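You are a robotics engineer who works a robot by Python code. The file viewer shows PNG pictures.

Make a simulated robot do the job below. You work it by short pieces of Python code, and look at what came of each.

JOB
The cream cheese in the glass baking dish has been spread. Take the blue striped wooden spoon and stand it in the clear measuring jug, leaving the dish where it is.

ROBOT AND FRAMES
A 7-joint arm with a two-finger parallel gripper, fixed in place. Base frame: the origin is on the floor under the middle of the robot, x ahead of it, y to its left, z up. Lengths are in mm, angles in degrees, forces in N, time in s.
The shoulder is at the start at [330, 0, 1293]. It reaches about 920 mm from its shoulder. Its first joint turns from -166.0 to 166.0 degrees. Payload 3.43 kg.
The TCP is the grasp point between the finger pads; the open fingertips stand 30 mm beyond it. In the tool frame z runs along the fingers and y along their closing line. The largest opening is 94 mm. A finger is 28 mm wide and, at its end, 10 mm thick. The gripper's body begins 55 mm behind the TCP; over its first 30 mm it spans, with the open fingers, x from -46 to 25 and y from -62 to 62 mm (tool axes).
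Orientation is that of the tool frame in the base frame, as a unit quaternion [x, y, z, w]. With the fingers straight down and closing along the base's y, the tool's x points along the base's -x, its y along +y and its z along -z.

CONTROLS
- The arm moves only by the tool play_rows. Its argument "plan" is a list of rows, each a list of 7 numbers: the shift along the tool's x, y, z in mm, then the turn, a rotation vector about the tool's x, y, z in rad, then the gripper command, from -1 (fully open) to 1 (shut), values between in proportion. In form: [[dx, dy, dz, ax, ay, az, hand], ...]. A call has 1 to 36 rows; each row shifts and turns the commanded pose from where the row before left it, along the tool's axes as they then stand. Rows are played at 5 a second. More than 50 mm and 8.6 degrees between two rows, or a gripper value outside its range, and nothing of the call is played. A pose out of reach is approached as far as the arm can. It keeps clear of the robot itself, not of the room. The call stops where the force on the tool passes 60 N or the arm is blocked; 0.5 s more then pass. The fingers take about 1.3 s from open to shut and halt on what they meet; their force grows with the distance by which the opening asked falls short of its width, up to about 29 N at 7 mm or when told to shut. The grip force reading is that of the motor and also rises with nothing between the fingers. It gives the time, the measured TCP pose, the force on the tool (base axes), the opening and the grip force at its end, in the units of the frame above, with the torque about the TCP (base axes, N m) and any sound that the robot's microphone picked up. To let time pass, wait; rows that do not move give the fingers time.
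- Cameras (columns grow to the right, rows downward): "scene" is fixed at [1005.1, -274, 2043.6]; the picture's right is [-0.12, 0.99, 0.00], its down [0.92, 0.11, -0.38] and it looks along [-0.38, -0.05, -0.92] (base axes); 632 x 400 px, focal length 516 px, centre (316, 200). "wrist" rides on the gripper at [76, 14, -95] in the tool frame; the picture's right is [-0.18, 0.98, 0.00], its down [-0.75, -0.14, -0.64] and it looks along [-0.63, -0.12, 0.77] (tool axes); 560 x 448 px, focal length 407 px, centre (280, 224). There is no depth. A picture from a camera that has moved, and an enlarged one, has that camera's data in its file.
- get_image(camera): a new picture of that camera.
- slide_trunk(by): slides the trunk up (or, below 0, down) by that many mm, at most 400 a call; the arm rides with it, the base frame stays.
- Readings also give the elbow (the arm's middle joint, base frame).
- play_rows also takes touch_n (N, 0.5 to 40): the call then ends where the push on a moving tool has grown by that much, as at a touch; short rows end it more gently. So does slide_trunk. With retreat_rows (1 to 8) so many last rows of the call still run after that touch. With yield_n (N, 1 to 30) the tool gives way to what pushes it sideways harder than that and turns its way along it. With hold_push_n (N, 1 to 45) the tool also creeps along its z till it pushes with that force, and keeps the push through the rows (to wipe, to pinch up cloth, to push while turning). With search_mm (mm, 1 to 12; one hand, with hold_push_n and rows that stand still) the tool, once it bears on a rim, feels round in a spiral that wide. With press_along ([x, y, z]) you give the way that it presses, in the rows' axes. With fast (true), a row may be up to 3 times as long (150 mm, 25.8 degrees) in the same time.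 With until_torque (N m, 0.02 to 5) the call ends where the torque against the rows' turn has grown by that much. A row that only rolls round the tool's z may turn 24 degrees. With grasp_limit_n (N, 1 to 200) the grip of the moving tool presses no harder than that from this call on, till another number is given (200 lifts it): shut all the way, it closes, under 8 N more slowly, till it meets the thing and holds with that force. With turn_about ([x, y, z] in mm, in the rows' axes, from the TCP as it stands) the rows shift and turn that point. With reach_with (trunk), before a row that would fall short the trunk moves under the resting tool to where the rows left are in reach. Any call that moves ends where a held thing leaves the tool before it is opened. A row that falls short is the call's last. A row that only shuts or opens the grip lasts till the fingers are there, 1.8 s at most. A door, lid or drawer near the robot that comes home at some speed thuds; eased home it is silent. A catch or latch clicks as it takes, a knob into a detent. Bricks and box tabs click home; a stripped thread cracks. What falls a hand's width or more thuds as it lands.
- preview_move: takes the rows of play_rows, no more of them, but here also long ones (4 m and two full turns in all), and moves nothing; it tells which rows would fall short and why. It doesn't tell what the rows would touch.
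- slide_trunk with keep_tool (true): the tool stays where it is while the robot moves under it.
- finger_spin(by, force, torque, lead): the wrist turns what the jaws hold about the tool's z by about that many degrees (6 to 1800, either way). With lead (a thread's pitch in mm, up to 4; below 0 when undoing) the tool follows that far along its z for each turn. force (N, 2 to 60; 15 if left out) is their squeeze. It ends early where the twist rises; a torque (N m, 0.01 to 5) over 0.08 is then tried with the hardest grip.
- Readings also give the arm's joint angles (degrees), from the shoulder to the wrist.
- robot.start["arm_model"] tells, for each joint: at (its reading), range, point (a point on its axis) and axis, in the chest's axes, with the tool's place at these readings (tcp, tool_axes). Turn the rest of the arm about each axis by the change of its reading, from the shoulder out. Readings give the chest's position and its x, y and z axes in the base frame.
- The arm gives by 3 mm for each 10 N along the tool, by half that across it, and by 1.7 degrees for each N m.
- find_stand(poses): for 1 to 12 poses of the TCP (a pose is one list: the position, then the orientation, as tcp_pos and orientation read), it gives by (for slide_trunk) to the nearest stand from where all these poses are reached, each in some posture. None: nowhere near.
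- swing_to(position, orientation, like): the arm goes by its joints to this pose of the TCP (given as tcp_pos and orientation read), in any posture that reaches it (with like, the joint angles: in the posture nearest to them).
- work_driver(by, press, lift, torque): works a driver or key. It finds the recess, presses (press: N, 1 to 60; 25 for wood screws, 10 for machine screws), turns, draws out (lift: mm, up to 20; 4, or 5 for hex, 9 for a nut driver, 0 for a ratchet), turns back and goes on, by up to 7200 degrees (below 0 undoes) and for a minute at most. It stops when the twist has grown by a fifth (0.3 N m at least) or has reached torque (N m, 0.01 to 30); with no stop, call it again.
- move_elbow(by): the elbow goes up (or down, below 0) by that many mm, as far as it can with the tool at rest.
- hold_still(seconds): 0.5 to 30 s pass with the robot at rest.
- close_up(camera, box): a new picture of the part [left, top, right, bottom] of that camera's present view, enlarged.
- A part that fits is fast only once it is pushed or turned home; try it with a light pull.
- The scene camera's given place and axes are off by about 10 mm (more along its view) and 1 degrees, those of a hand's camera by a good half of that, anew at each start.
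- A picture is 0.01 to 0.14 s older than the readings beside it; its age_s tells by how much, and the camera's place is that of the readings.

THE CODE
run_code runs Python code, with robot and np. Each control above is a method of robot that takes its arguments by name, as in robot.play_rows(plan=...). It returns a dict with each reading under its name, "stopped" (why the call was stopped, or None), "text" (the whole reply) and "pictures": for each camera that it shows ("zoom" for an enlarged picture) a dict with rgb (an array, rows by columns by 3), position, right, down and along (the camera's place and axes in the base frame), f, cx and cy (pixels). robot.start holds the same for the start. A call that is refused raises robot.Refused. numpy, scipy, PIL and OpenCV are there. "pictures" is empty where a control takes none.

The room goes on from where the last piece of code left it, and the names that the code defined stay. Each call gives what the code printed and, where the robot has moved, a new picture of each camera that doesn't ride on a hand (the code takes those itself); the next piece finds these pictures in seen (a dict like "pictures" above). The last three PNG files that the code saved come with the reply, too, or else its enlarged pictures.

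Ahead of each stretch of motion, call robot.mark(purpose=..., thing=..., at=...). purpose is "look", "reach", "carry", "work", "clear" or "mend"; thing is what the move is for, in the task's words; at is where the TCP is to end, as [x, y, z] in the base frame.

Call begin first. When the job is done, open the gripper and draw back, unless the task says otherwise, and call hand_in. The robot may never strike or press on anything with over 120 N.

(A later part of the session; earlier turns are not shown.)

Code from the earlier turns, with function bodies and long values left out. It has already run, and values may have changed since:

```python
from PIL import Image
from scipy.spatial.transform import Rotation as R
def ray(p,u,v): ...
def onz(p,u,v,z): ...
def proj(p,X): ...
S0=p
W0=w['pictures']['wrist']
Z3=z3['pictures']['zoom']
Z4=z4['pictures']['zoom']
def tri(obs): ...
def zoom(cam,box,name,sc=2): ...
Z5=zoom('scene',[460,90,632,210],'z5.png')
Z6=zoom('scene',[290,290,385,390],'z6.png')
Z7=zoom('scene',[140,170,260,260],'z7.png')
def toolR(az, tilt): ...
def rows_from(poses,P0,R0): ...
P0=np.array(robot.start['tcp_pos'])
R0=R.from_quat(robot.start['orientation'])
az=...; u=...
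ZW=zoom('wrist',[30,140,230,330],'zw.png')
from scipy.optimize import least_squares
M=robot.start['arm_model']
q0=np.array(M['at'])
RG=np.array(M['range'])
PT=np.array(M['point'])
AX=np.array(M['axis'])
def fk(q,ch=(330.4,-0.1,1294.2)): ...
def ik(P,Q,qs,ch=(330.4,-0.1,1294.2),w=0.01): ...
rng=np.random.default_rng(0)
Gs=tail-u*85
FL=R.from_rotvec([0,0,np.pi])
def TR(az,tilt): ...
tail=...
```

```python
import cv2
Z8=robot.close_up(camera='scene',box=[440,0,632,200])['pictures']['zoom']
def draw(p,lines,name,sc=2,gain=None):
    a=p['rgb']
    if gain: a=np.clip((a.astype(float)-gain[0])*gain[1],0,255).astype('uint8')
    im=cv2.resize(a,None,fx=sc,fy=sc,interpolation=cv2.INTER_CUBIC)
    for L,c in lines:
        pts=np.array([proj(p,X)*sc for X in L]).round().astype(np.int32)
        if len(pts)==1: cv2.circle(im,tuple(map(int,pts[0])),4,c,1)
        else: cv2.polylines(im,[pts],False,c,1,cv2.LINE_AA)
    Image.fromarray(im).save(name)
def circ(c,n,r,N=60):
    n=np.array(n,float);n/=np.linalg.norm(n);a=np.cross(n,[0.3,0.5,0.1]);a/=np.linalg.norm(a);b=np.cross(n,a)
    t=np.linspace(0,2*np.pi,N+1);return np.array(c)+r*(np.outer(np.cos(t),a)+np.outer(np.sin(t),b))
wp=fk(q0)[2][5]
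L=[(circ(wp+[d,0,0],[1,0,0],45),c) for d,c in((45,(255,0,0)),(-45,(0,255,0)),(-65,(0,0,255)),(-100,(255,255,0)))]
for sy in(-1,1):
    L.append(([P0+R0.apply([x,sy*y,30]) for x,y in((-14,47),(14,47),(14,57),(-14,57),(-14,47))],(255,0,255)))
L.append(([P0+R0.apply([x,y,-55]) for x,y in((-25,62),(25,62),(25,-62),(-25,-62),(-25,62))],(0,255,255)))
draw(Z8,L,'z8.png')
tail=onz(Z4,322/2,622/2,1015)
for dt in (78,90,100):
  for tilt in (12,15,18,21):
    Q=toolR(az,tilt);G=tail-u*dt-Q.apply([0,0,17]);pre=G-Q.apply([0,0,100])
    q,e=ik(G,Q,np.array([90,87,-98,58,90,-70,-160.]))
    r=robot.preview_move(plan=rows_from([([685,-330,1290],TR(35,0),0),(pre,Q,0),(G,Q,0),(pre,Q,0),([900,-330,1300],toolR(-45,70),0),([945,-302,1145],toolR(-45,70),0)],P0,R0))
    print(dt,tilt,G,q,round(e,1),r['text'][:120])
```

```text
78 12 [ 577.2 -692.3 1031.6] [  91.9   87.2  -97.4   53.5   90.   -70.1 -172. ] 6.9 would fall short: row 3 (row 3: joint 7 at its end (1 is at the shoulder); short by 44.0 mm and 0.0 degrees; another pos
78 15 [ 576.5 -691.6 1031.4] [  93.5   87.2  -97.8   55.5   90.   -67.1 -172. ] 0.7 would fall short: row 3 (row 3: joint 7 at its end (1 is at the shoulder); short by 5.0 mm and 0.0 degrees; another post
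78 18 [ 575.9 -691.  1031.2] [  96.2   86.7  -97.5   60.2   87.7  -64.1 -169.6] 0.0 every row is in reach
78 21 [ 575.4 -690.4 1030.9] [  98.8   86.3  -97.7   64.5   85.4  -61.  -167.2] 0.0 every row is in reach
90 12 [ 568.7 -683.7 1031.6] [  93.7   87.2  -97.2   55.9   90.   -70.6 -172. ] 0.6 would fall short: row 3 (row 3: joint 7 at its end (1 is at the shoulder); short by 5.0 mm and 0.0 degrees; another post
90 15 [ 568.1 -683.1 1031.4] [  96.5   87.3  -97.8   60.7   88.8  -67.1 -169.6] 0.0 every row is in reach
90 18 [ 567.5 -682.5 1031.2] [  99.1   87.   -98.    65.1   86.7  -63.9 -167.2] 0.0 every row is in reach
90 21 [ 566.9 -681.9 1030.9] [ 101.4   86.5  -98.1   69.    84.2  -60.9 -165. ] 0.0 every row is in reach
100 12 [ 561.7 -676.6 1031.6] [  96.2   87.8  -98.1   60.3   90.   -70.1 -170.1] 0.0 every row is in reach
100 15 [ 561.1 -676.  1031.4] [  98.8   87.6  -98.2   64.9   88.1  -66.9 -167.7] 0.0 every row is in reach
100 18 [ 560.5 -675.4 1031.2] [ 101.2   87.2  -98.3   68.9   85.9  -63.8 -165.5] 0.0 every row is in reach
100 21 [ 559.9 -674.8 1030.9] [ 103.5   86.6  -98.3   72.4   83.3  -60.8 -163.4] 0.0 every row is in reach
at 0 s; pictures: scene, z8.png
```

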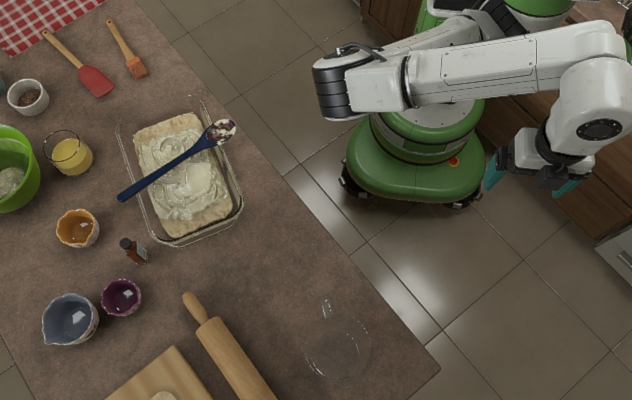

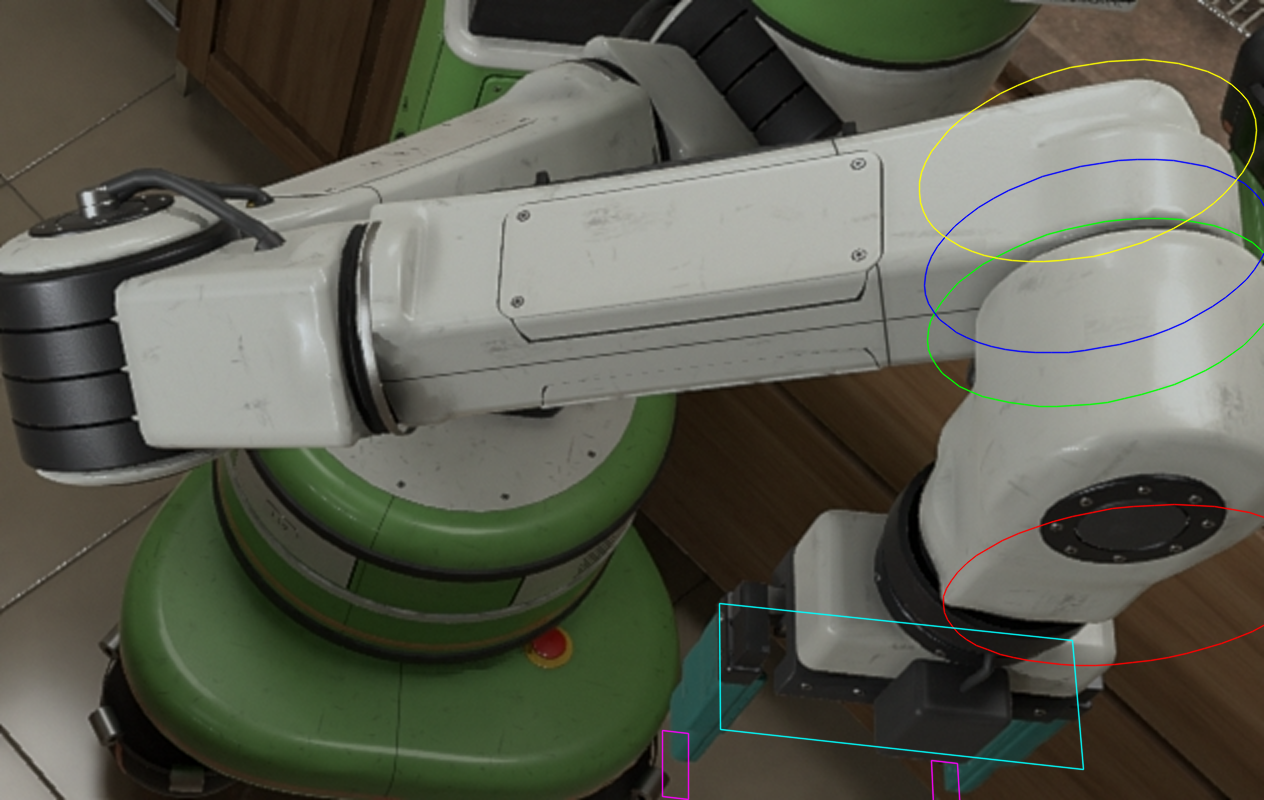

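```python
from scipy.interpolate import CubicSpline
from scipy.spatial.transform import RotationSpline
def path(keys,vmm=40,vdeg=6.5,ramp=3,n=None):
    # keys: [(P,Q,g)], first is the present pose; smooth spline, eased ends
    Ps=np.array([k[0] for k in keys],float);Qs=R.concatenate([k[1] for k in keys]);gs=[k[2] for k in keys]
    d=[max(np.linalg.norm(Ps[i+1]-Ps[i])/vmm,np.degrees((Qs[i].inv()*Qs[i+1]).magnitude())/vdeg,1e-3) for i in range(len(keys)-1)]
    t=np.r_[0,np.cumsum(d)];cs=CubicSpline(t,Ps,bc_type='natural');rs=RotationSpline(t,Qs)
    if n is None: n=int(np.ceil(t[-1]+ramp))
    v=np.array([min(1,(i+1)/(ramp+1),(n-i)/(ramp+1)) for i in range(n)]);s=np.cumsum(v)/v.sum()*t[-1]
    return [(cs(x),rs(x),float(np.interp(x,t,gs))) for x in s]
def show(r):
    print(r['stopped'],{k:r[k] for k in('time_s','tcp_pos','orientation','ft_force','ft_torque','gripper_width','grip_force','joint angles','elbow','chest position')})
def cur(r): return np.array(r['tcp_pos']),R.from_quat(r['orientation'])
def chk(rows):
    a=np.array(rows);print(len(rows),'rows, max',np.linalg.norm(a[:,:3],axis=1).max().round(1),np.degrees(np.linalg.norm(a[:,3:6],axis=1).max()).round(1))
def tiltrot(a,t): a=np.radians(a);return R.from_rotvec(np.radians(t)*np.array([np.sin(a),-np.cos(a),0]))
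Pm=np.array([675,-320,1290.]);Qm=tiltrot(-15,11)*TR(35,0)
Qg=toolR(az,17);Ppre=np.array([580,-685,1015])-Qg.apply([0,0,125])
print(Qm.apply([0,0,1]))
seg1=path([(P0,R0,-1),(Pm,Qm,-1)],ramp=2);seg2=path([(Pm,Qm,-1),(Ppre,Qg,-0.1)],ramp=2)
print(robot.preview_move(plan=rows_from(seg1+seg2,P0,R0))['text'][:300])
def wcam(P,Q):
    D=Q*R0.inv();return dict(position=P+D.apply(W0['position']-P0),right=D.apply(W0['right']),down=D.apply(W0['down']),along=D.apply(W0['along']),f=W0['f'],cx=280,cy=224)
c=wcam(Pm,Qm);print([proj(c,X) for X in([905,-250,950],[905,-250,1085],[960,-228,1085],[880,-195,1085],[930,-305,1085])])
chk(rows_from(seg1,P0,R0))
```

```text
[ 0.2 -0.  -1. ]
every row is in reach
[array([290.2, 146.5]), array([277.2, 224.2]), array([275.7, 257.1]), array([333.6, 229. ]), array([222.1, 219.6])]
11 rows, max 36.0 4.1
at 0 s; pictures: scene
```

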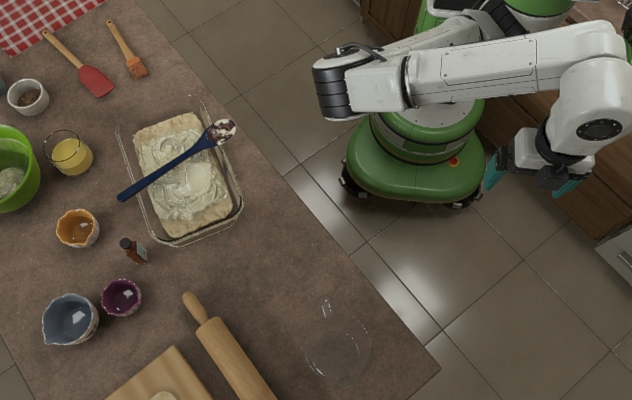

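```python
Pm=np.array([660,-340,1275.]);Qm=tiltrot(-15,11)*TR(42,0)
c=wcam(Pm,Qm);print([proj(c,X) for X in([905,-250,950],[905,-250,1085],[960,-228,1085],[880,-195,1085],[930,-305,1085])])
robot.mark(purpose='reach',thing='blue striped wooden spoon',at=[575,-680,1030])
rows=rows_from(path([(P0,R0,-1),(Pm,Qm,-1)],ramp=2),P0,R0);chk(rows)
r1=robot.play_rows(plan=rows);show(r1)
W1=robot.get_image(camera='wrist')['pictures']['wrist'];draw(W1,[],'w1.png')
W1z=zoom('wrist',[170,100,400,290],'w1z.png')
S1=robot.get_image(camera='scene')['pictures']['scene']
```

```text
[array([278.3, 168.5]), array([261. , 248.1]), array([255. , 278.1]), array([315.7, 257.9]), array([206.4, 238.3])]
11 rows, max 38.4 4.8
None {'time_s': 2.8, 'tcp_pos': [658.6, -343.1, 1272.7], 'orientation': [-0.356, 0.93, -0.055, 0.076], 'ft_force': [-0.1, 0.7, 0.0], 'ft_torque': [0.0, 0.0, 0.0], 'gripper_width': 94.2, 'grip_force': 0.0, 'joint angles': [101.0, 100.3, -67.1, 119.0, 104.1, -95.8, -20.3], 'elbow': [289.7, -361.5, 1373.4], 'chest position': [330.3, -0.1, 1294.3]}
at 3 s; pictures: scene, w1.png, w1z.png
```

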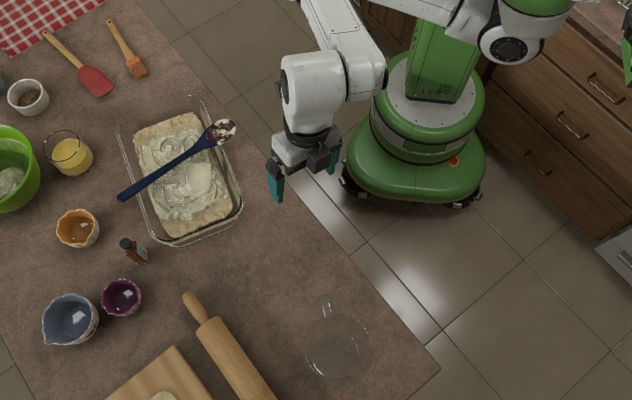

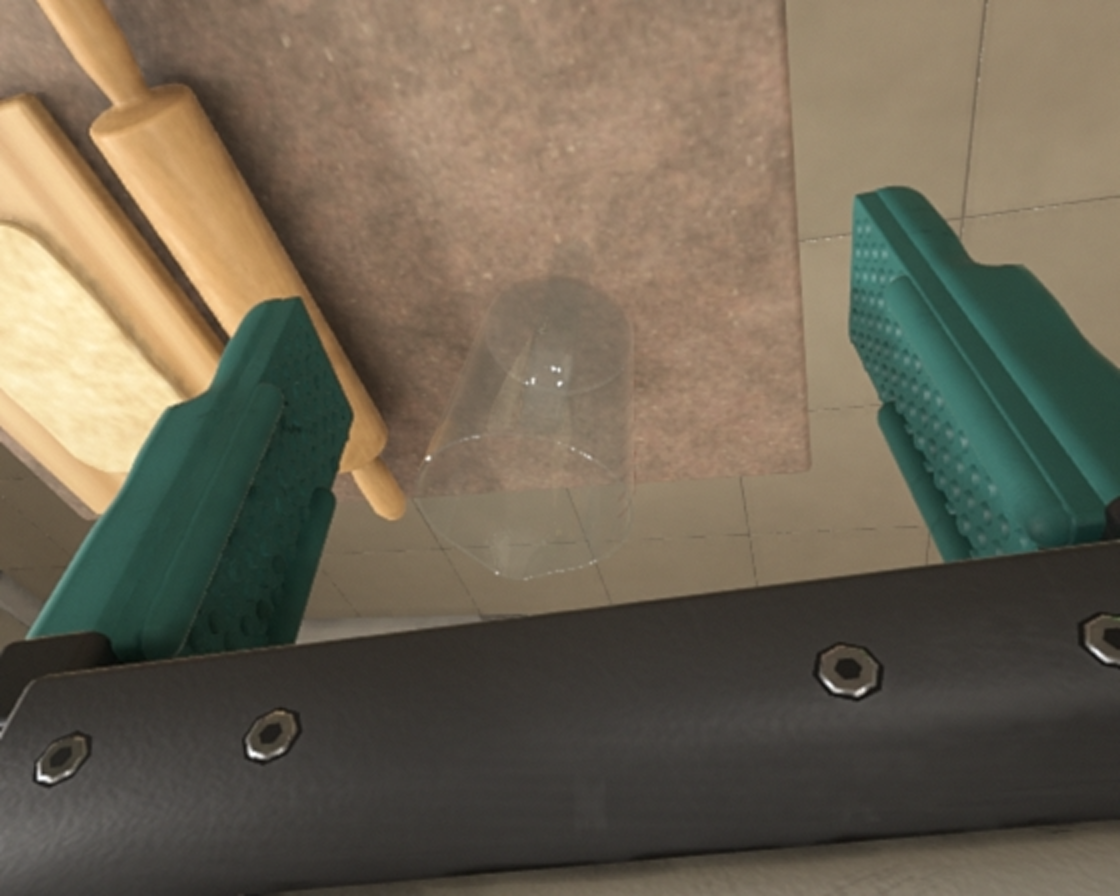

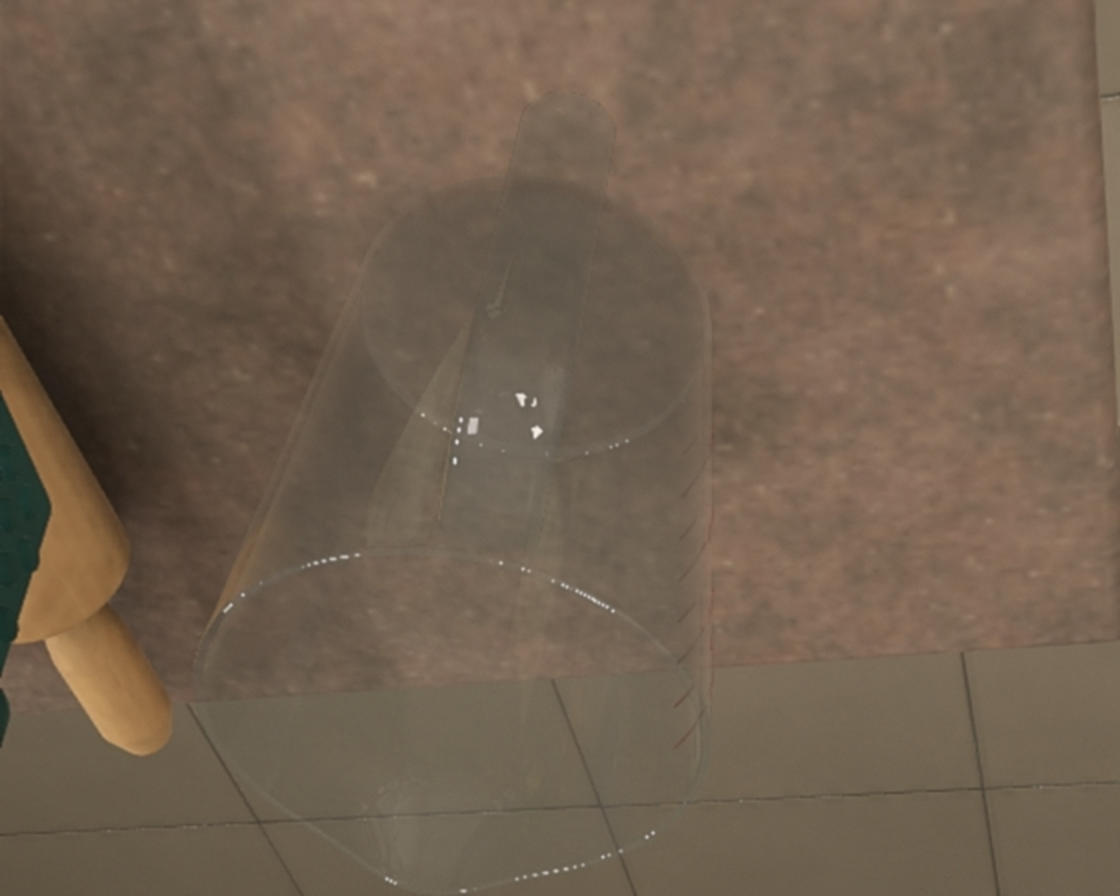

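```python
P1=np.array(r1['tcp_pos'])
def Qof(W):
    A=np.c_[W['right'],W['down'],W['along']];B=np.c_[W0['right'],W0['down'],W0['along']];return R.from_matrix(A@B.T)*R0
Q1=Qof(W1);print(np.degrees((Q1*Qm.inv()).as_rotvec()))
F1=robot.close_up(camera='scene',box=[255,135,355,215])['pictures']['zoom']
def fingers(P,Q,w):
    L=[]
    for sy in(-1,1):
        L.append(([P+Q.apply([x,sy*y,30]) for x,y in((-14,w/2),(14,w/2),(14,w/2+10),(-14,w/2+10),(-14,w/2))],(255,0,255)))
    return L
draw(F1,fingers(P1,Q1,94.2),'f1.png',gain=(0,1.6))
draw(W1,fingers(P1,Q1,94.2),'w1.png')
C1=zoom('scene',[330,200,632,400],'c1.png')
for W,pts in((W0,[(721,237),(738,482),(583,394),(624,584),(908,17),(1078,172)]),(W1,[(963,217),(750,533),(584,542)])):
    for a,b in pts:
        X=onz(W,a/2,b/2,0);print((a,b),X,proj(C1,X)*2)
```

```text
[ 0.1  0.2 -0.1]
(721, 237) [1306.5  187.1    0. ] [ 495.4 1303.4]
(738, 482) [1942.4  189.7    0. ] [ 472.3 2307.2]
(583, 394) [1619.1 -129.3    0. ] [  86.3 1699.5]
(624, 584) [2257.4 -126.2    0. ] [  -8.2 2850.1]
(908, 17) [984.4 501.3   0. ] [856.  939.6]
(1078, 172) [1299.2  821.4    0. ] [1256.2 1400.6]
(963, 217) [978.2 480.4  -0. ] [832.4 929.1]
(750, 533) [1916.9  797.7    0. ] [1315.8 2397.9]
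(584, 542) [2248.3  479.7    0. ] [ 890.3 2990. ]
at 3 s; pictures: f1.png, w1.png, c1.png
```

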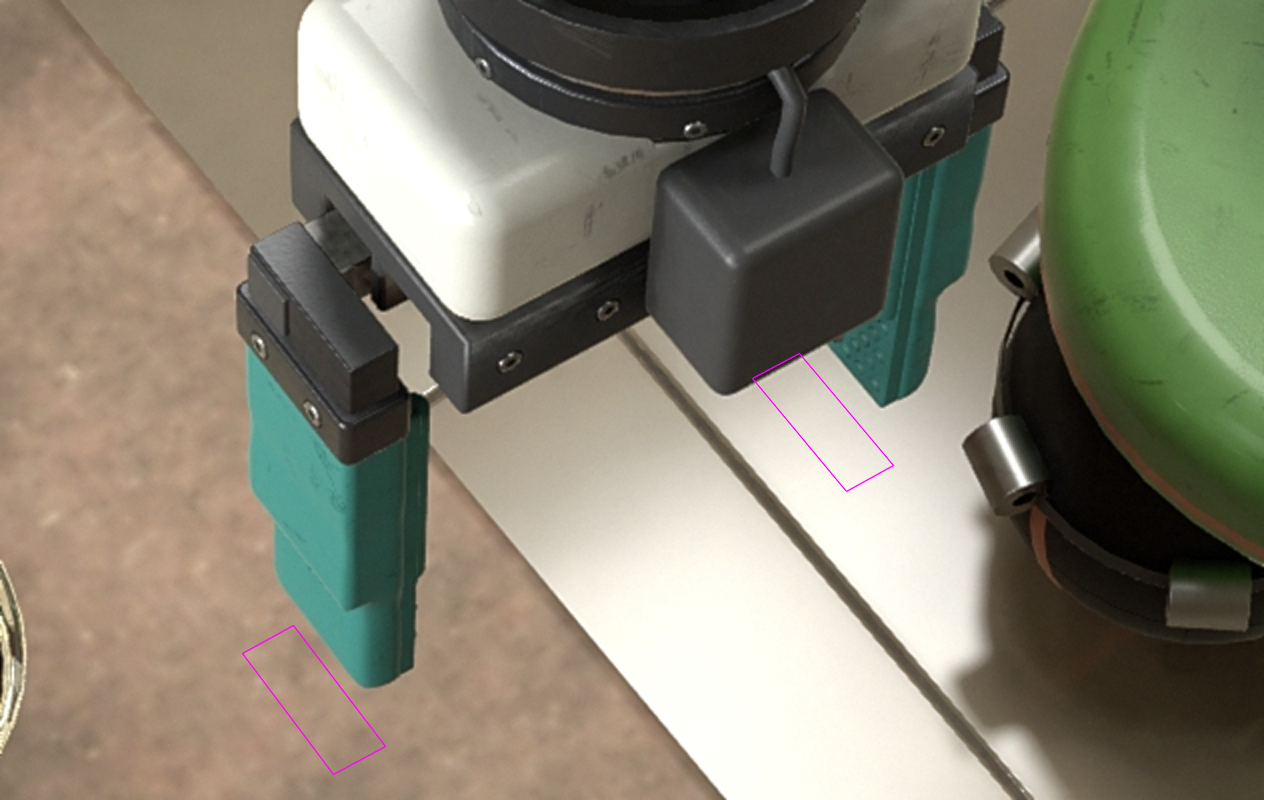

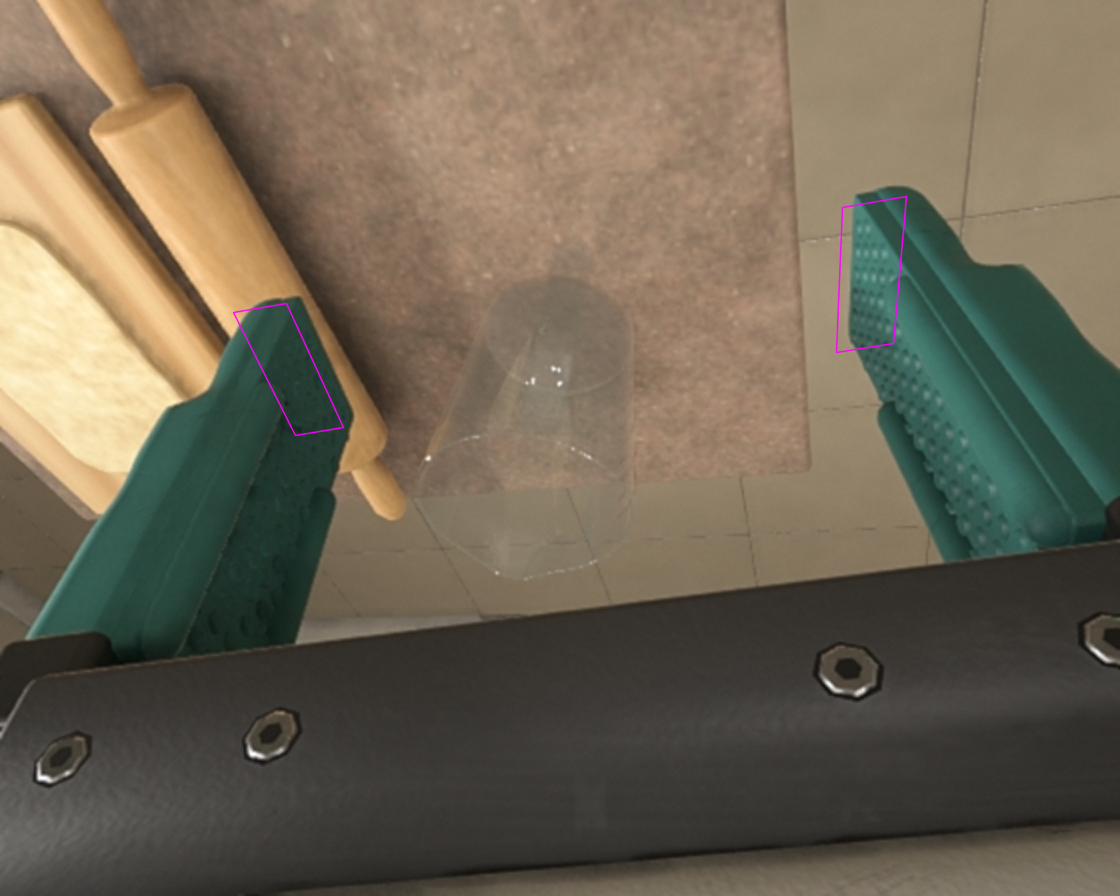

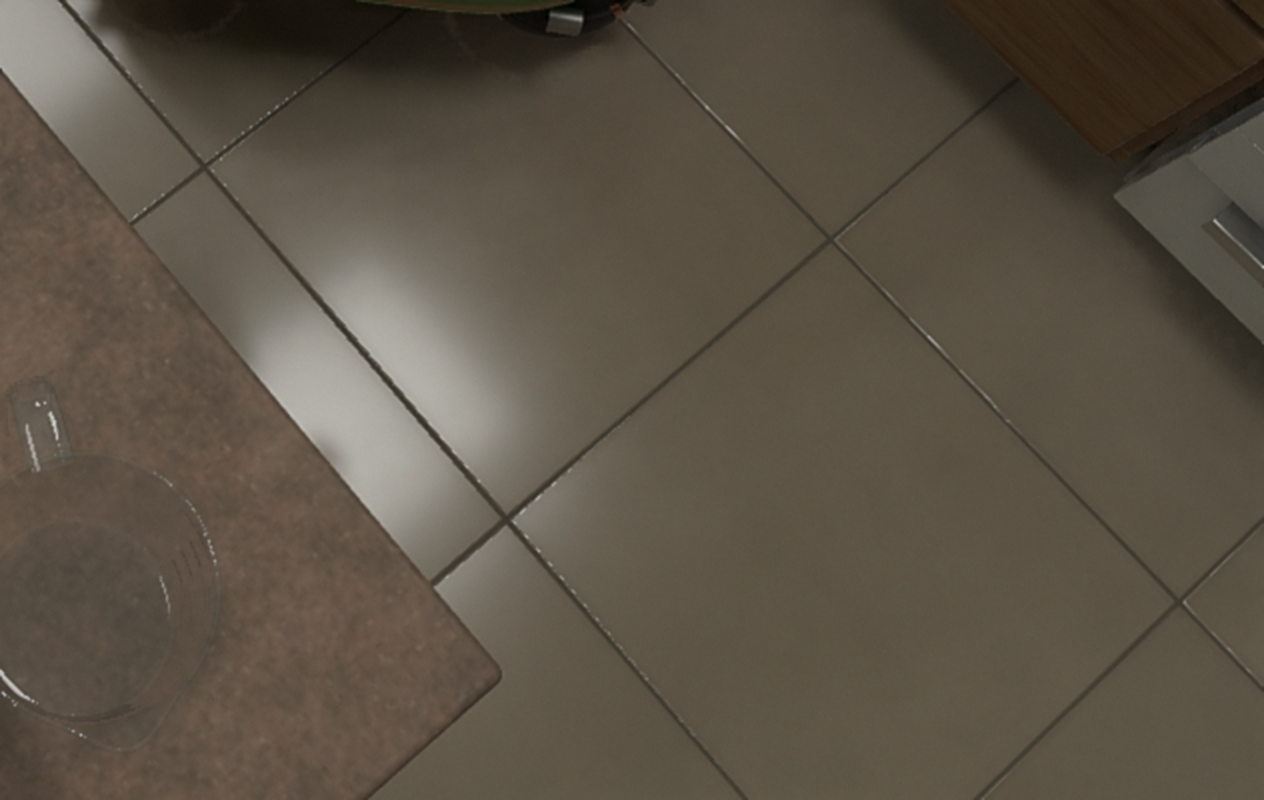

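```python
def fix(p,x,Q=None):
    if Q is None: d=x[0:3];D=R.from_rotvec(np.radians(x[3:6]))
    else: d=Q.apply(x[6:9]);D=R.from_rotvec(Q.apply(np.radians(x[9:12])))
    q=dict(p);q['position']=p['position']+d
    for k in('right','down','along'):q[k]=D.apply(p[k])
    return q
h=47.1
known=[(W0,R0,P0+R0.apply(t),uv) for t,uv in(([14,-h,30],(300,297)),([-14,-h,30],(353,416)),([14,h,30],(855,196)),([-14,h,30],(850,340)))]
known+=[(F1,None,P1+Q1.apply(t),uv) for t,uv in(([-14,-h,30],(414,667)),([-14,h,30],(882,407)))]
known+=[(Z5,None,P0+R0.apply(t),uv) for t,uv in(([-14,-h,30],(320,668)),([-14,h,30],(733,716)))]
floor=[(C1,None,uv) for uv in((207,165),(508,520),(832,239),(1180,600))]+[(S0,None,(a/1.5,b/1.5)) for a,b in((901,491),(723,283),(565,98),(955,135))]+[(W0,R0,uv) for uv in[(721,237),(738,482),(583,394),(624,584),(908,17),(1078,172)]]+[(W1,Q1,uv) for uv in[(963,217),(750,533),(584,542)]]
idx=[]
for p_,Q_,uv in floor:
    X=onz(p_,uv[0]/2,uv[1]/2,0)[:2]-[984,501];idx.append(np.round([(X[0]+X[1])/636.4,(X[1]-X[0])/636.4]))
pts={'corner':[(C1,None,(501,677)),(W0,R0,(585,362)),(W1,Q1,(810,469))],'spout':[(Z6,None,(714,780)),(W1,Q1,(517,578))]}
rim=[(W1z,Q1,uv) for uv in[(228,608),(310,566),(358,555),(500,563),(562,583),(612,610),(653,833),(200,670),(705,750)]]+[(Z6,None,uv) for uv in[(370,478),(390,565),(433,640),(765,222),(800,249),(833,281),(865,330),(885,385),(895,432),(635,188),(440,270),(385,365)]]+[(ZW,R0,uv) for uv in[(721,606),(738,642),(743,678)]]
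base=[(W1z,Q1,uv) for uv in[(422,415),(478,444),(587,453),(627,441),(361,310),(706,340)]]+[(Z6,None,uv) for uv in[(705,347),(747,382),(766,406),(781,432),(799,510),(439,572),(480,648),(532,685),(630,711),(610,321),(424,500)]]
def res(x):
    r=[x[0:3]/10,x[3:6]/1,x[6:9]/5,x[9:12]/.6]
    sg=lambda p_,Q_:0.5*p_['f']/(407 if Q_ is not None else 516)
    for p_,Q_,X,uv in known: r.append((proj(fix(p_,x,Q_),X)-np.array(uv)/2)/(sg(p_,Q_)*(3 if Q_ is not None else 1)))
    for (p_,Q_,uv),ij in zip(floor,idx):
        a=np.radians(x[14]);X=np.r_[x[12:14]+x[15]*np.array([[np.cos(a),-np.sin(a)],[np.sin(a),np.cos(a)]])@ij,0]
        r.append((proj(fix(p_,x,Q_),X)-np.array(uv)/2)/sg(p_,Q_)/1.5)
    for S,z,rr in((rim,x[18],x[19]),(base,x[20],x[21])):
        for p_,Q_,uv in S: r.append([(np.linalg.norm(onz(fix(p_,x,Q_),uv[0]/2,uv[1]/2,z)[:2]-x[16:18])-rr)/1.0])
    for i,k in enumerate(pts):
        for p_,Q_,uv in pts[k]: r.append((proj(fix(p_,x,Q_),x[22+3*i:25+3*i])-np.array(uv)/2)/sg(p_,Q_)/2)
    return np.concatenate(r)
def solve():
    x0=np.r_[np.zeros(12),984,501,45,450,905,-250,1085,60,955,47,np.concatenate([tri([(p_,uv[0]/2,uv[1]/2) for p_,_,uv in pts[k]])[0] for k in pts])]
    s=least_squares(res,x0);sd=np.sqrt(np.diag(np.linalg.inv(s.jac.T@s.jac)))
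    print('cams',s.x[:12].round(2),'\ngrid',s.x[12:16],'\njug',s.x[16:22],sd[16:22]);
    for i,k in enumerate(pts):print(k,s.x[22+3*i:25+3*i],sd[22+3*i:25+3*i])
    print('rms',np.sqrt((s.fun**2).mean()),np.abs(s.fun).max());return s.x
X_=solve()
for zs in(995,1010,1025):
    t_=onz(fix(Z4,X_),322/2,618/2,zs);h_=onz(fix(Z3,X_),922/2,275/2,zs);print(t_,h_,np.linalg.norm(t_-h_),np.degrees(np.arctan2(*(t_-h_)[1::-1])))
```

```text
cams [ 3.9 -4.4  1.9 -0.  -0.8 -0.2  0.5 -1.4  0.3  0.1 -0.6  0.7] 
grid [1004.4  493.4   44.8  453.3] 
jug [ 908.5 -253.6 1091.7   58.9  952.3   47.6] [0.6 0.6 0.8 0.2 1.1 0.3]
corner [912.1 -35.4 942.3] [1.4 1.3 2.2]
spout [ 973.6 -225.5 1090.7] [1.6 1.3 1.9]
rms 0.5927550164887158 2.2388598366585484
[ 643.3 -762.   995. ] [ 427.7 -538.6  995. ] 310.4462997714054 -46.015551813540746
[ 648.5 -755.1 1010. ] [ 436.  -534.9 1010. ] 306.01330462725434 -46.01555181354075
[ 653.8 -748.2 1025. ] [ 444.3 -531.2 1025. ] 301.5803094831034 -46.01555181354073
at 3 s; pictures: none, as the robot has not moved
```

```python
az=-46.0;u=np.array([np.cos(np.radians(az)),np.sin(np.radians(az)),0])
for zs in(995,1010):
 tail=onz(fix(Z4,X_),322/2,618/2,zs)
 for dt in (85,95):
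  for tilt in (16,18,20,22):
    Q=toolR(az,tilt);G=tail-u*dt-Q.apply([0,0,12]);pre=G-Q.apply([0,0,90])
    q,e=ik(G,Q,np.array([90,87,-98,58,90,-70,-160.]))
    r=robot.preview_move(plan=rows_from([(pre,Q,0),(G,Q,0),(G+[0,0,80],Q,0),([950,-330,1320],toolR(-45,78),0),([960,-305,1135],toolR(-45,75),0)],P1,Q1))
    print(zs,dt,tilt,G,q,round(e,1),r['text'][:100])
```

```text
995 85 16 [ 582.  -698.4 1006.5] [  91.8   85.6  -99.9   52.6   90.   -63.4 -172. ] 3.4 would fall short: row 2 (row 2: joint 7 at its end (1 is at the shoulder); short by 6.0 mm and 0.0 d
995 85 18 [ 581.7 -698.2 1006.4] [  93.1   84.5  -98.    54.1   87.6  -62.5 -171.7] 0.0 every row is in reach
995 85 20 [ 581.4 -697.9 1006.3] [  95.    84.3  -98.3   57.5   86.1  -60.3 -169.8] 0.0 every row is in reach
995 85 22 [ 581.2 -697.6 1006.1] [  96.7   84.1  -98.5   60.5   84.4  -58.1 -168. ] 0.0 every row is in reach
995 95 16 [ 575.  -691.2 1006.5] [  93.9   84.9  -98.4   55.7   88.   -64.4 -171.1] 0.0 every row is in reach
995 95 18 [ 574.8 -691.  1006.4] [  95.8   84.8  -98.6   59.    86.6  -62.2 -169.3] 0.0 every row is in reach
995 95 20 [ 574.5 -690.7 1006.3] [  97.5   84.6  -98.8   62.    85.   -60.1 -167.5] 0.0 every row is in reach
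995 95 22 [ 574.2 -690.4 1006.1] [  99.1   84.2  -98.9   64.6   83.2  -58.  -165.9] 0.0 every row is in reach
1010 85 16 [ 587.2 -691.5 1021.5] [  92.3   86.1  -97.7   54.5   88.7  -65.6 -170.9] 0.0 every row is in reach
1010 85 18 [ 586.9 -691.2 1021.4] [  94.3   85.9  -97.9   58.    87.3  -63.4 -169. ] 0.0 every row is in reach
1010 85 20 [ 586.7 -691.  1021.3] [  96.    85.7  -98.1   61.1   85.7  -61.3 -167.2] 0.0 every row is in reach
1010 85 22 [ 586.4 -690.7 1021.1] [  97.7   85.4  -98.2   63.8   84.   -59.2 -165.6] 0.0 every row is in reach
1010 95 16 [ 580.3 -684.3 1021.5] [  95.    86.4  -98.2   59.4   87.8  -65.4 -168.5] 0.0 every row is in reach
1010 95 18 [ 580.  -684.1 1021.4] [  96.8   86.2  -98.4   62.4   86.4  -63.2 -166.8] 0.0 every row is in reach
1010 95 20 [ 579.7 -683.8 1021.3] [  98.4   85.9  -98.5   65.2   84.7  -61.2 -165.2] 0.0 every row is in reach
1010 95 22 [ 579.4 -683.5 1021.1] [  99.9   85.5  -98.6   67.7   82.9  -59.2 -163.6] 0.0 every row is in reach
at 3 s; pictures: scene
```

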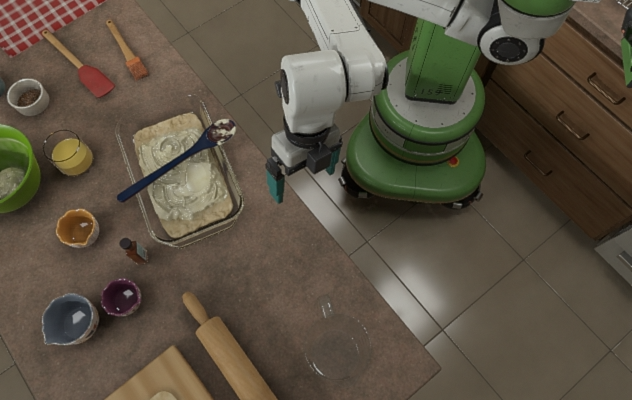

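```python
tail=onz(fix(Z4,X_),322/2,618/2,1008)
Qg=toolR(az,19);Ppre=tail-u*88-Qg.apply([0,0,100])
rows=rows_from(path([(P1,Q1,-1),(Ppre,Qg,-0.05)],ramp=2),P1,Q1);chk(rows)
t=robot.preview_move(plan=rows)['text'];print(Ppre,t)
if t.startswith('every'):
    robot.mark(purpose='reach',thing='blue striped wooden spoon',at=Ppre.round().tolist())
    r2=robot.play_rows(plan=rows);show(r2)
    w=robot.get_image(camera='wrist');W2=w['pictures']['wrist'];draw(W2,[],'w2.png');print(w['text'][:200])
    F2=zoom('scene',[100,85,260,255],'f2.png')
```

```text
17 rows, max 25.3 6.2
[ 564.1 -669.3 1102.6] every row is in reach
None {'time_s': 6.5, 'tcp_pos': [567.2, -667.7, 1105.1], 'orientation': [0.907, -0.386, 0.154, 0.063], 'ft_force': [-0.3, 0.2, -0.8], 'ft_torque': [-0.02, 0.03, 0.02], 'gripper_width': 49.1, 'grip_force': 0.0, 'joint angles': [103.0, 86.1, -84.3, 73.9, 79.3, -75.9, -163.0], 'elbow': [280.4, -370.5, 1272.3], 'chest position': [330.7, -1.1, 1292.2]}
taken
at 7 s; pictures: scene, w2.png, f2.png
```

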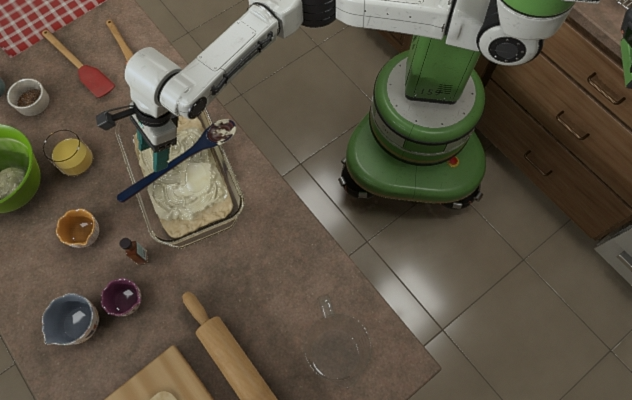

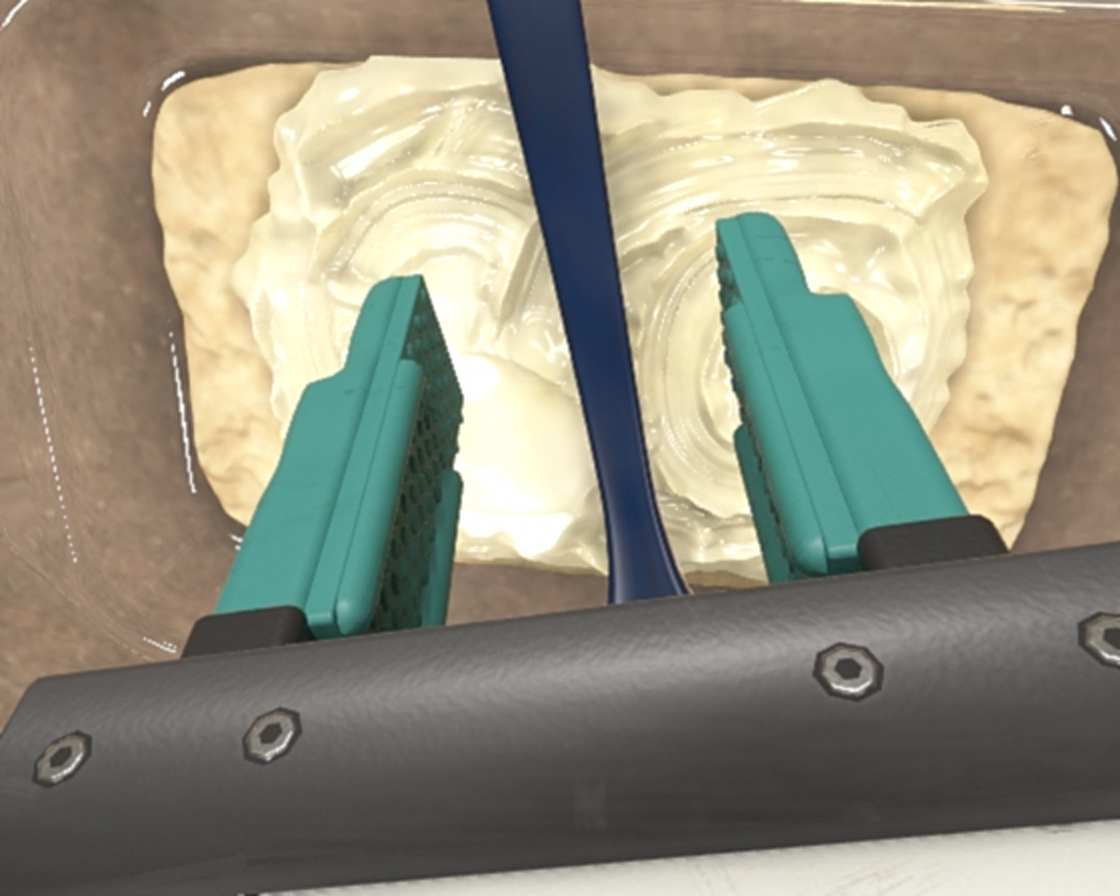

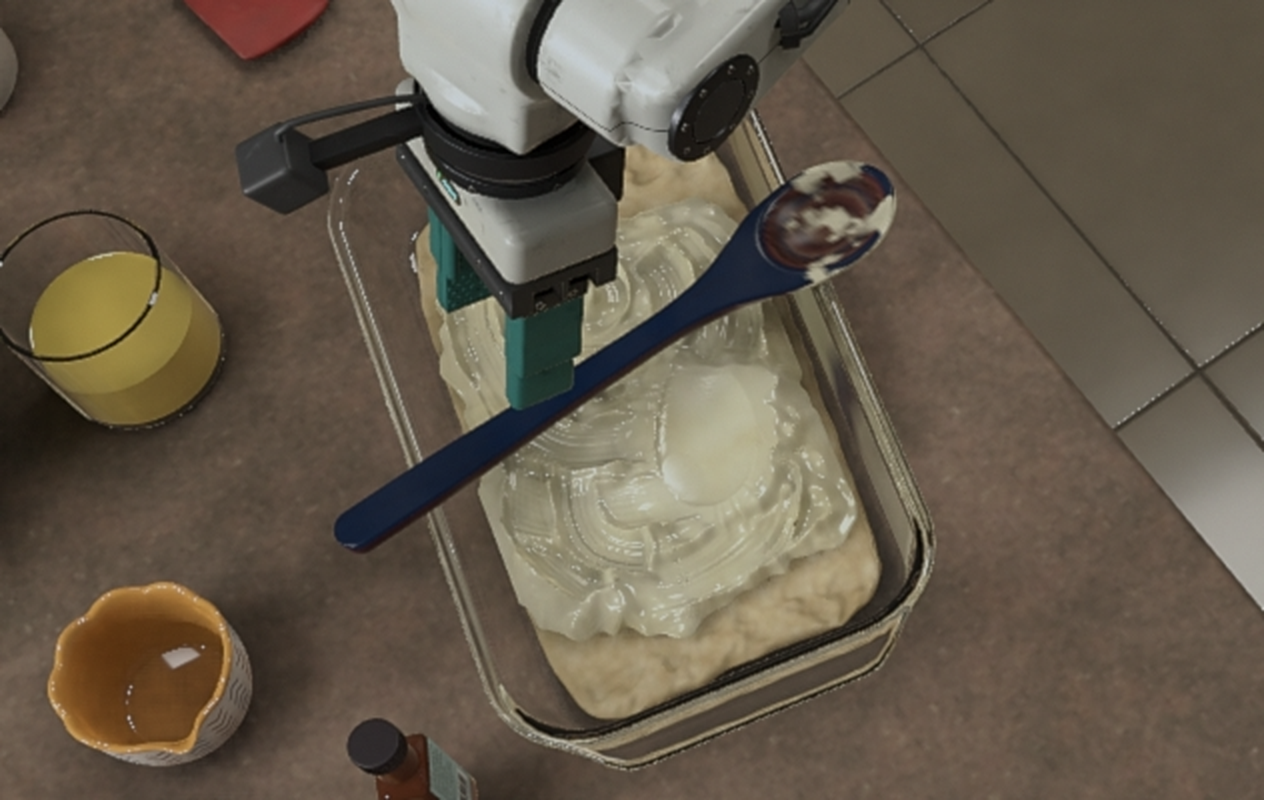

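```python
camT=R0.inv().apply(W0['position']-P0)
def pose(W): Q=Qof(W);return W['position']-Q.apply(camT),Q
print(pose(W1)[0],P1);P2,Q2=pose(W2);print(P2,np.degrees((Q2*Qg.inv()).as_rotvec()))
F3=robot.close_up(camera='scene',box=[110,130,200,200])['pictures']['zoom']
draw(fix(F3,X_),fingers(P2,Q2,49.1),'f3.png',gain=(0,1.6))
draw(fix(W2,X_,Q2),fingers(P2,Q2,49.1),'w2.png')
def edges(p,rowsv):
    a=p['rgb'].astype(float);m=(a[...,2]>a[...,0]+8)&(a[...,2]>a[...,1]+8)&(a[...,1]<120);out=[]
    for v in rowsv:
        xs=np.where(m[v,220:350])[0]+220;out.append((v,xs.min(),xs.max()+1))
    return out
E=edges(W2,range(5,290,20));Wc=fix(W2,X_,Q2)
for v,a,b in E:
    A=onz(Wc,a,v+.5,1008);B=onz(Wc,b,v+.5,1008);m=(A+B)/2;n=np.cross([0,0,1],u)
    print(v,a,b,m,'along',round((tail-m)@u,1),'lat',round((m-tail)@n,1),'w',round(abs((A-B)@n),1))
for nm,a,b in [('cheese corner',(Z4,661,512),(373,57)),('cheese pt',(Z7,552,446),(233,268)),('cheese c2',(Z4,557,50),(962,120)),('pt',(Z4,567,215),(826,80)),('groove',(Z7,497,118),(500,340))]:
    print(nm,tri([(fix(a[0],X_),a[1]/2,a[2]/2),(Wc,b[0]/2,b[1]/2)]))
```

```text
[ 658.5 -343.5 1272.2] [ 658.6 -343.1 1272.7]
[ 566.6 -671.2 1104.4] [-0.  -0.4  0. ]
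5 245 290 [ 616.2 -717.6 1008. ] along 49.6 lat 3.9 w 20.4
25 250 293 [ 610.1 -711.6 1008. ] along 58.1 lat 3.7 w 19.8
45 255 296 [ 603.9 -705.4 1008. ] along 66.9 lat 3.5 w 19.2
65 260 299 [ 597.4 -699.1 1008. ] along 76.0 lat 3.2 w 18.6
85 265 301 [ 590.9 -692.4 1008. ] along 85.3 lat 3.2 w 17.4
105 269 304 [ 584.2 -685.4 1008. ] along 95.0 lat 3.2 w 17.2
125 274 307 [ 577.1 -678.4 1008. ] along 105.0 lat 3.0 w 16.5
145 279 310 [ 569.7 -671.1 1008. ] along 115.3 lat 2.7 w 15.8
165 283 313 [ 562.3 -663.4 1008. ] along 126.0 lat 2.7 w 15.6
185 288 316 [ 554.3 -655.6 1008. ] along 137.1 lat 2.4 w 14.8
205 292 319 [ 546.4 -647.4 1008. ] along 148.6 lat 2.4 w 14.5
225 297 322 [ 537.8 -639.  1008. ] along 160.6 lat 2.1 w 13.7
245 301 326 [ 529.  -630.2 1008. ] along 173.0 lat 1.8 w 14.0
265 304 331 [ 519.8 -621.2 1008. ] along 185.9 lat 1.5 w 15.4
285 305 338 [ 510.3 -611.7 1008. ] along 199.3 lat 1.2 w 19.2
cheese corner (array([ 632.7, -688.2, 1038.3]), [3.9, 3.9])
cheese pt (array([ 663.7, -603.5,  961.8]), [1.9, 1.9])
cheese c2 (array([ 504.7, -761.8,  962.8]), [1.3, 1.3])
pt (array([ 544.5, -747.5,  970.9]), [1.4, 1.4])
groove (array([ 579.6, -634. ,  967. ]), [1.9, 1.9])
at 7 s; pictures: f3.png, w2.png
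```

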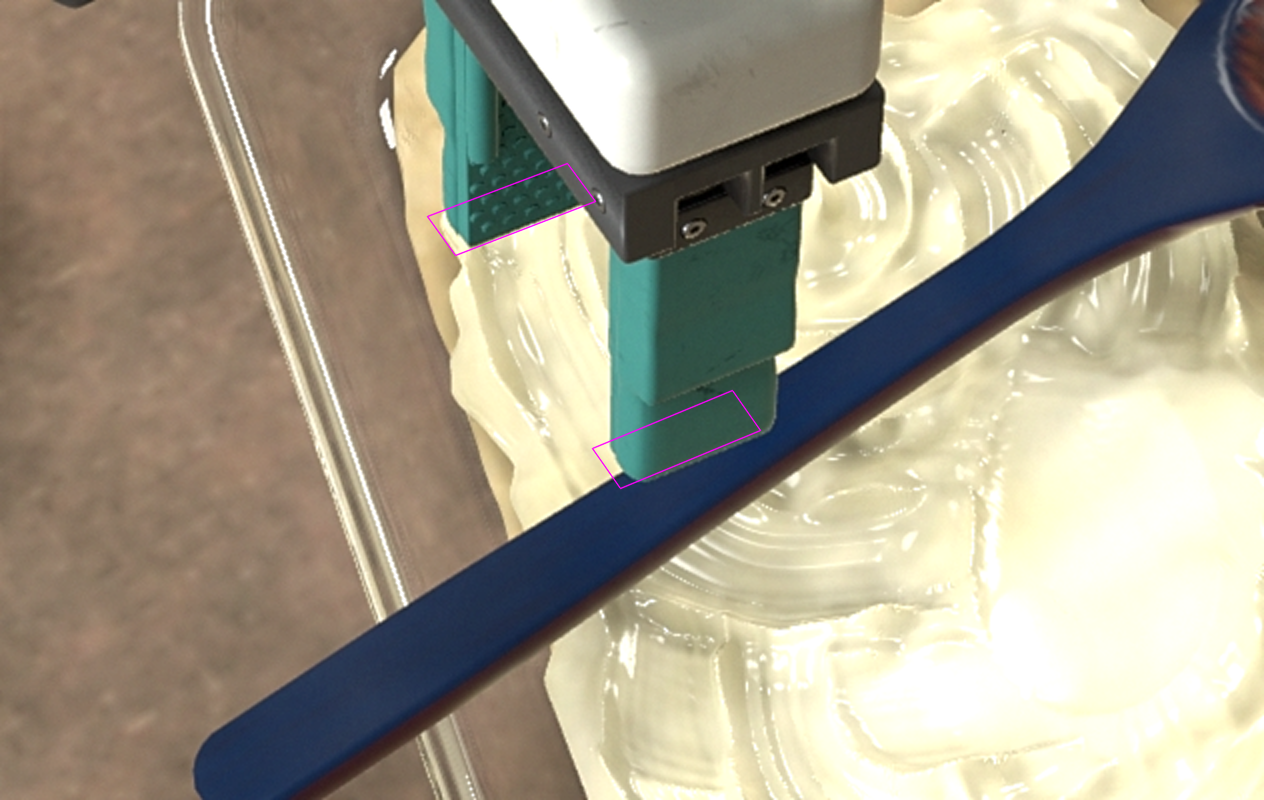

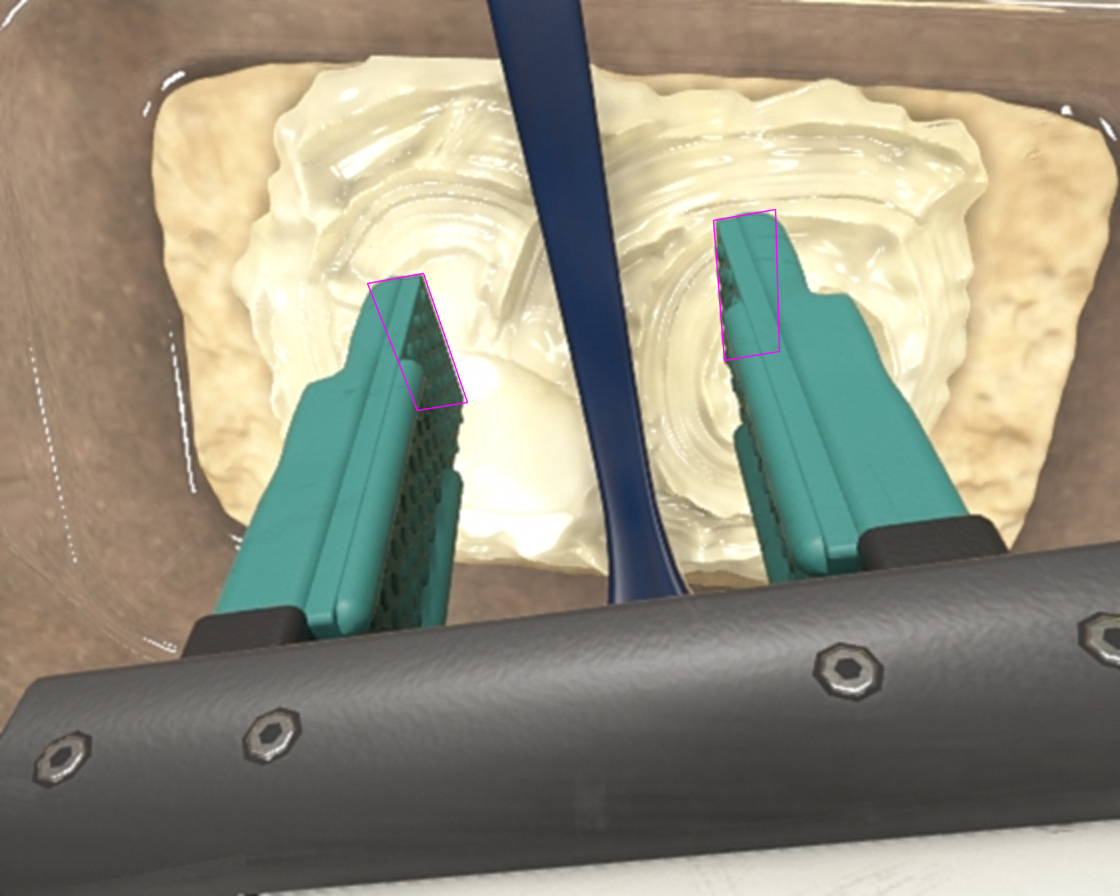

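```python
w=robot.get_image(camera='wrist');W3=w['pictures']['wrist'];P3,Q3=pose(W3);print(P3,np.degrees((Q3*Qg.inv()).as_rotvec()),list(w.keys()))
print(edges(W3,range(5,290,40)),edges(W2,range(5,290,40)))
known+=[(F3,None,P3+Q3.apply([14,24.6,30]),(470,247)),(W3,Q3,P3+Q3.apply([14,24.6,30]),(717,220)),(W3,Q3,P3+Q3.apply([14,-24.6,30]),(421,275))]
X_=solve()
W3z=zoom('wrist',[100,10,330,194],'w3z.png')
W3y=zoom('wrist',[310,10,540,194],'w3y.png')
draw(fix(F3,X_),fingers(P3,Q3,49.1),'f3.png',gain=(0,1.3))
```

```text
[ 566.6 -671.2 1104.4] [-0.  -0.4  0. ] ['stopped', 'text', 'taken', 'pictures']
[(5, np.int64(245), np.int64(290)), (45, np.int64(255), np.int64(296)), (85, np.int64(264), np.int64(301)), (125, np.int64(274), np.int64(307)), (165, np.int64(283), np.int64(313)), (205, np.int64(292), np.int64(319)), (245, np.int64(301), np.int64(326)), (285, np.int64(305), np.int64(338))] [(5, np.int64(245), np.int64(290)), (45, np.int64(255), np.int64(296)), (85, np.int64(265), np.int64(301)), (125, np.int64(274), np.int64(307)), (165, np.int64(283), np.int64(313)), (205, np.int64(292), np.int64(319)), (245, np.int64(301), np.int64(326)), (285, np.int64(305), np.int64(338))]
cams [ 4.5 -2.5  3.  -0.1 -0.8 -0.1  0.4 -1.5  0.7  0.2 -0.6  0.6] 
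grid [1003.5  492.    45.   453.5] 
jug [ 909.  -253.5 1091.3   59.   951.7   47.7] [0.5 0.5 0.7 0.2 1.1 0.3]
corner [912.2 -35.4 942.1] [1.4 1.2 2.2]
spout [ 974.2 -225.1 1090.2] [1.6 1.2 1.8]
rms 0.6172675614675317 2.3255737545641444
at 7 s; pictures: w3z.png, w3y.png, f3.png
```

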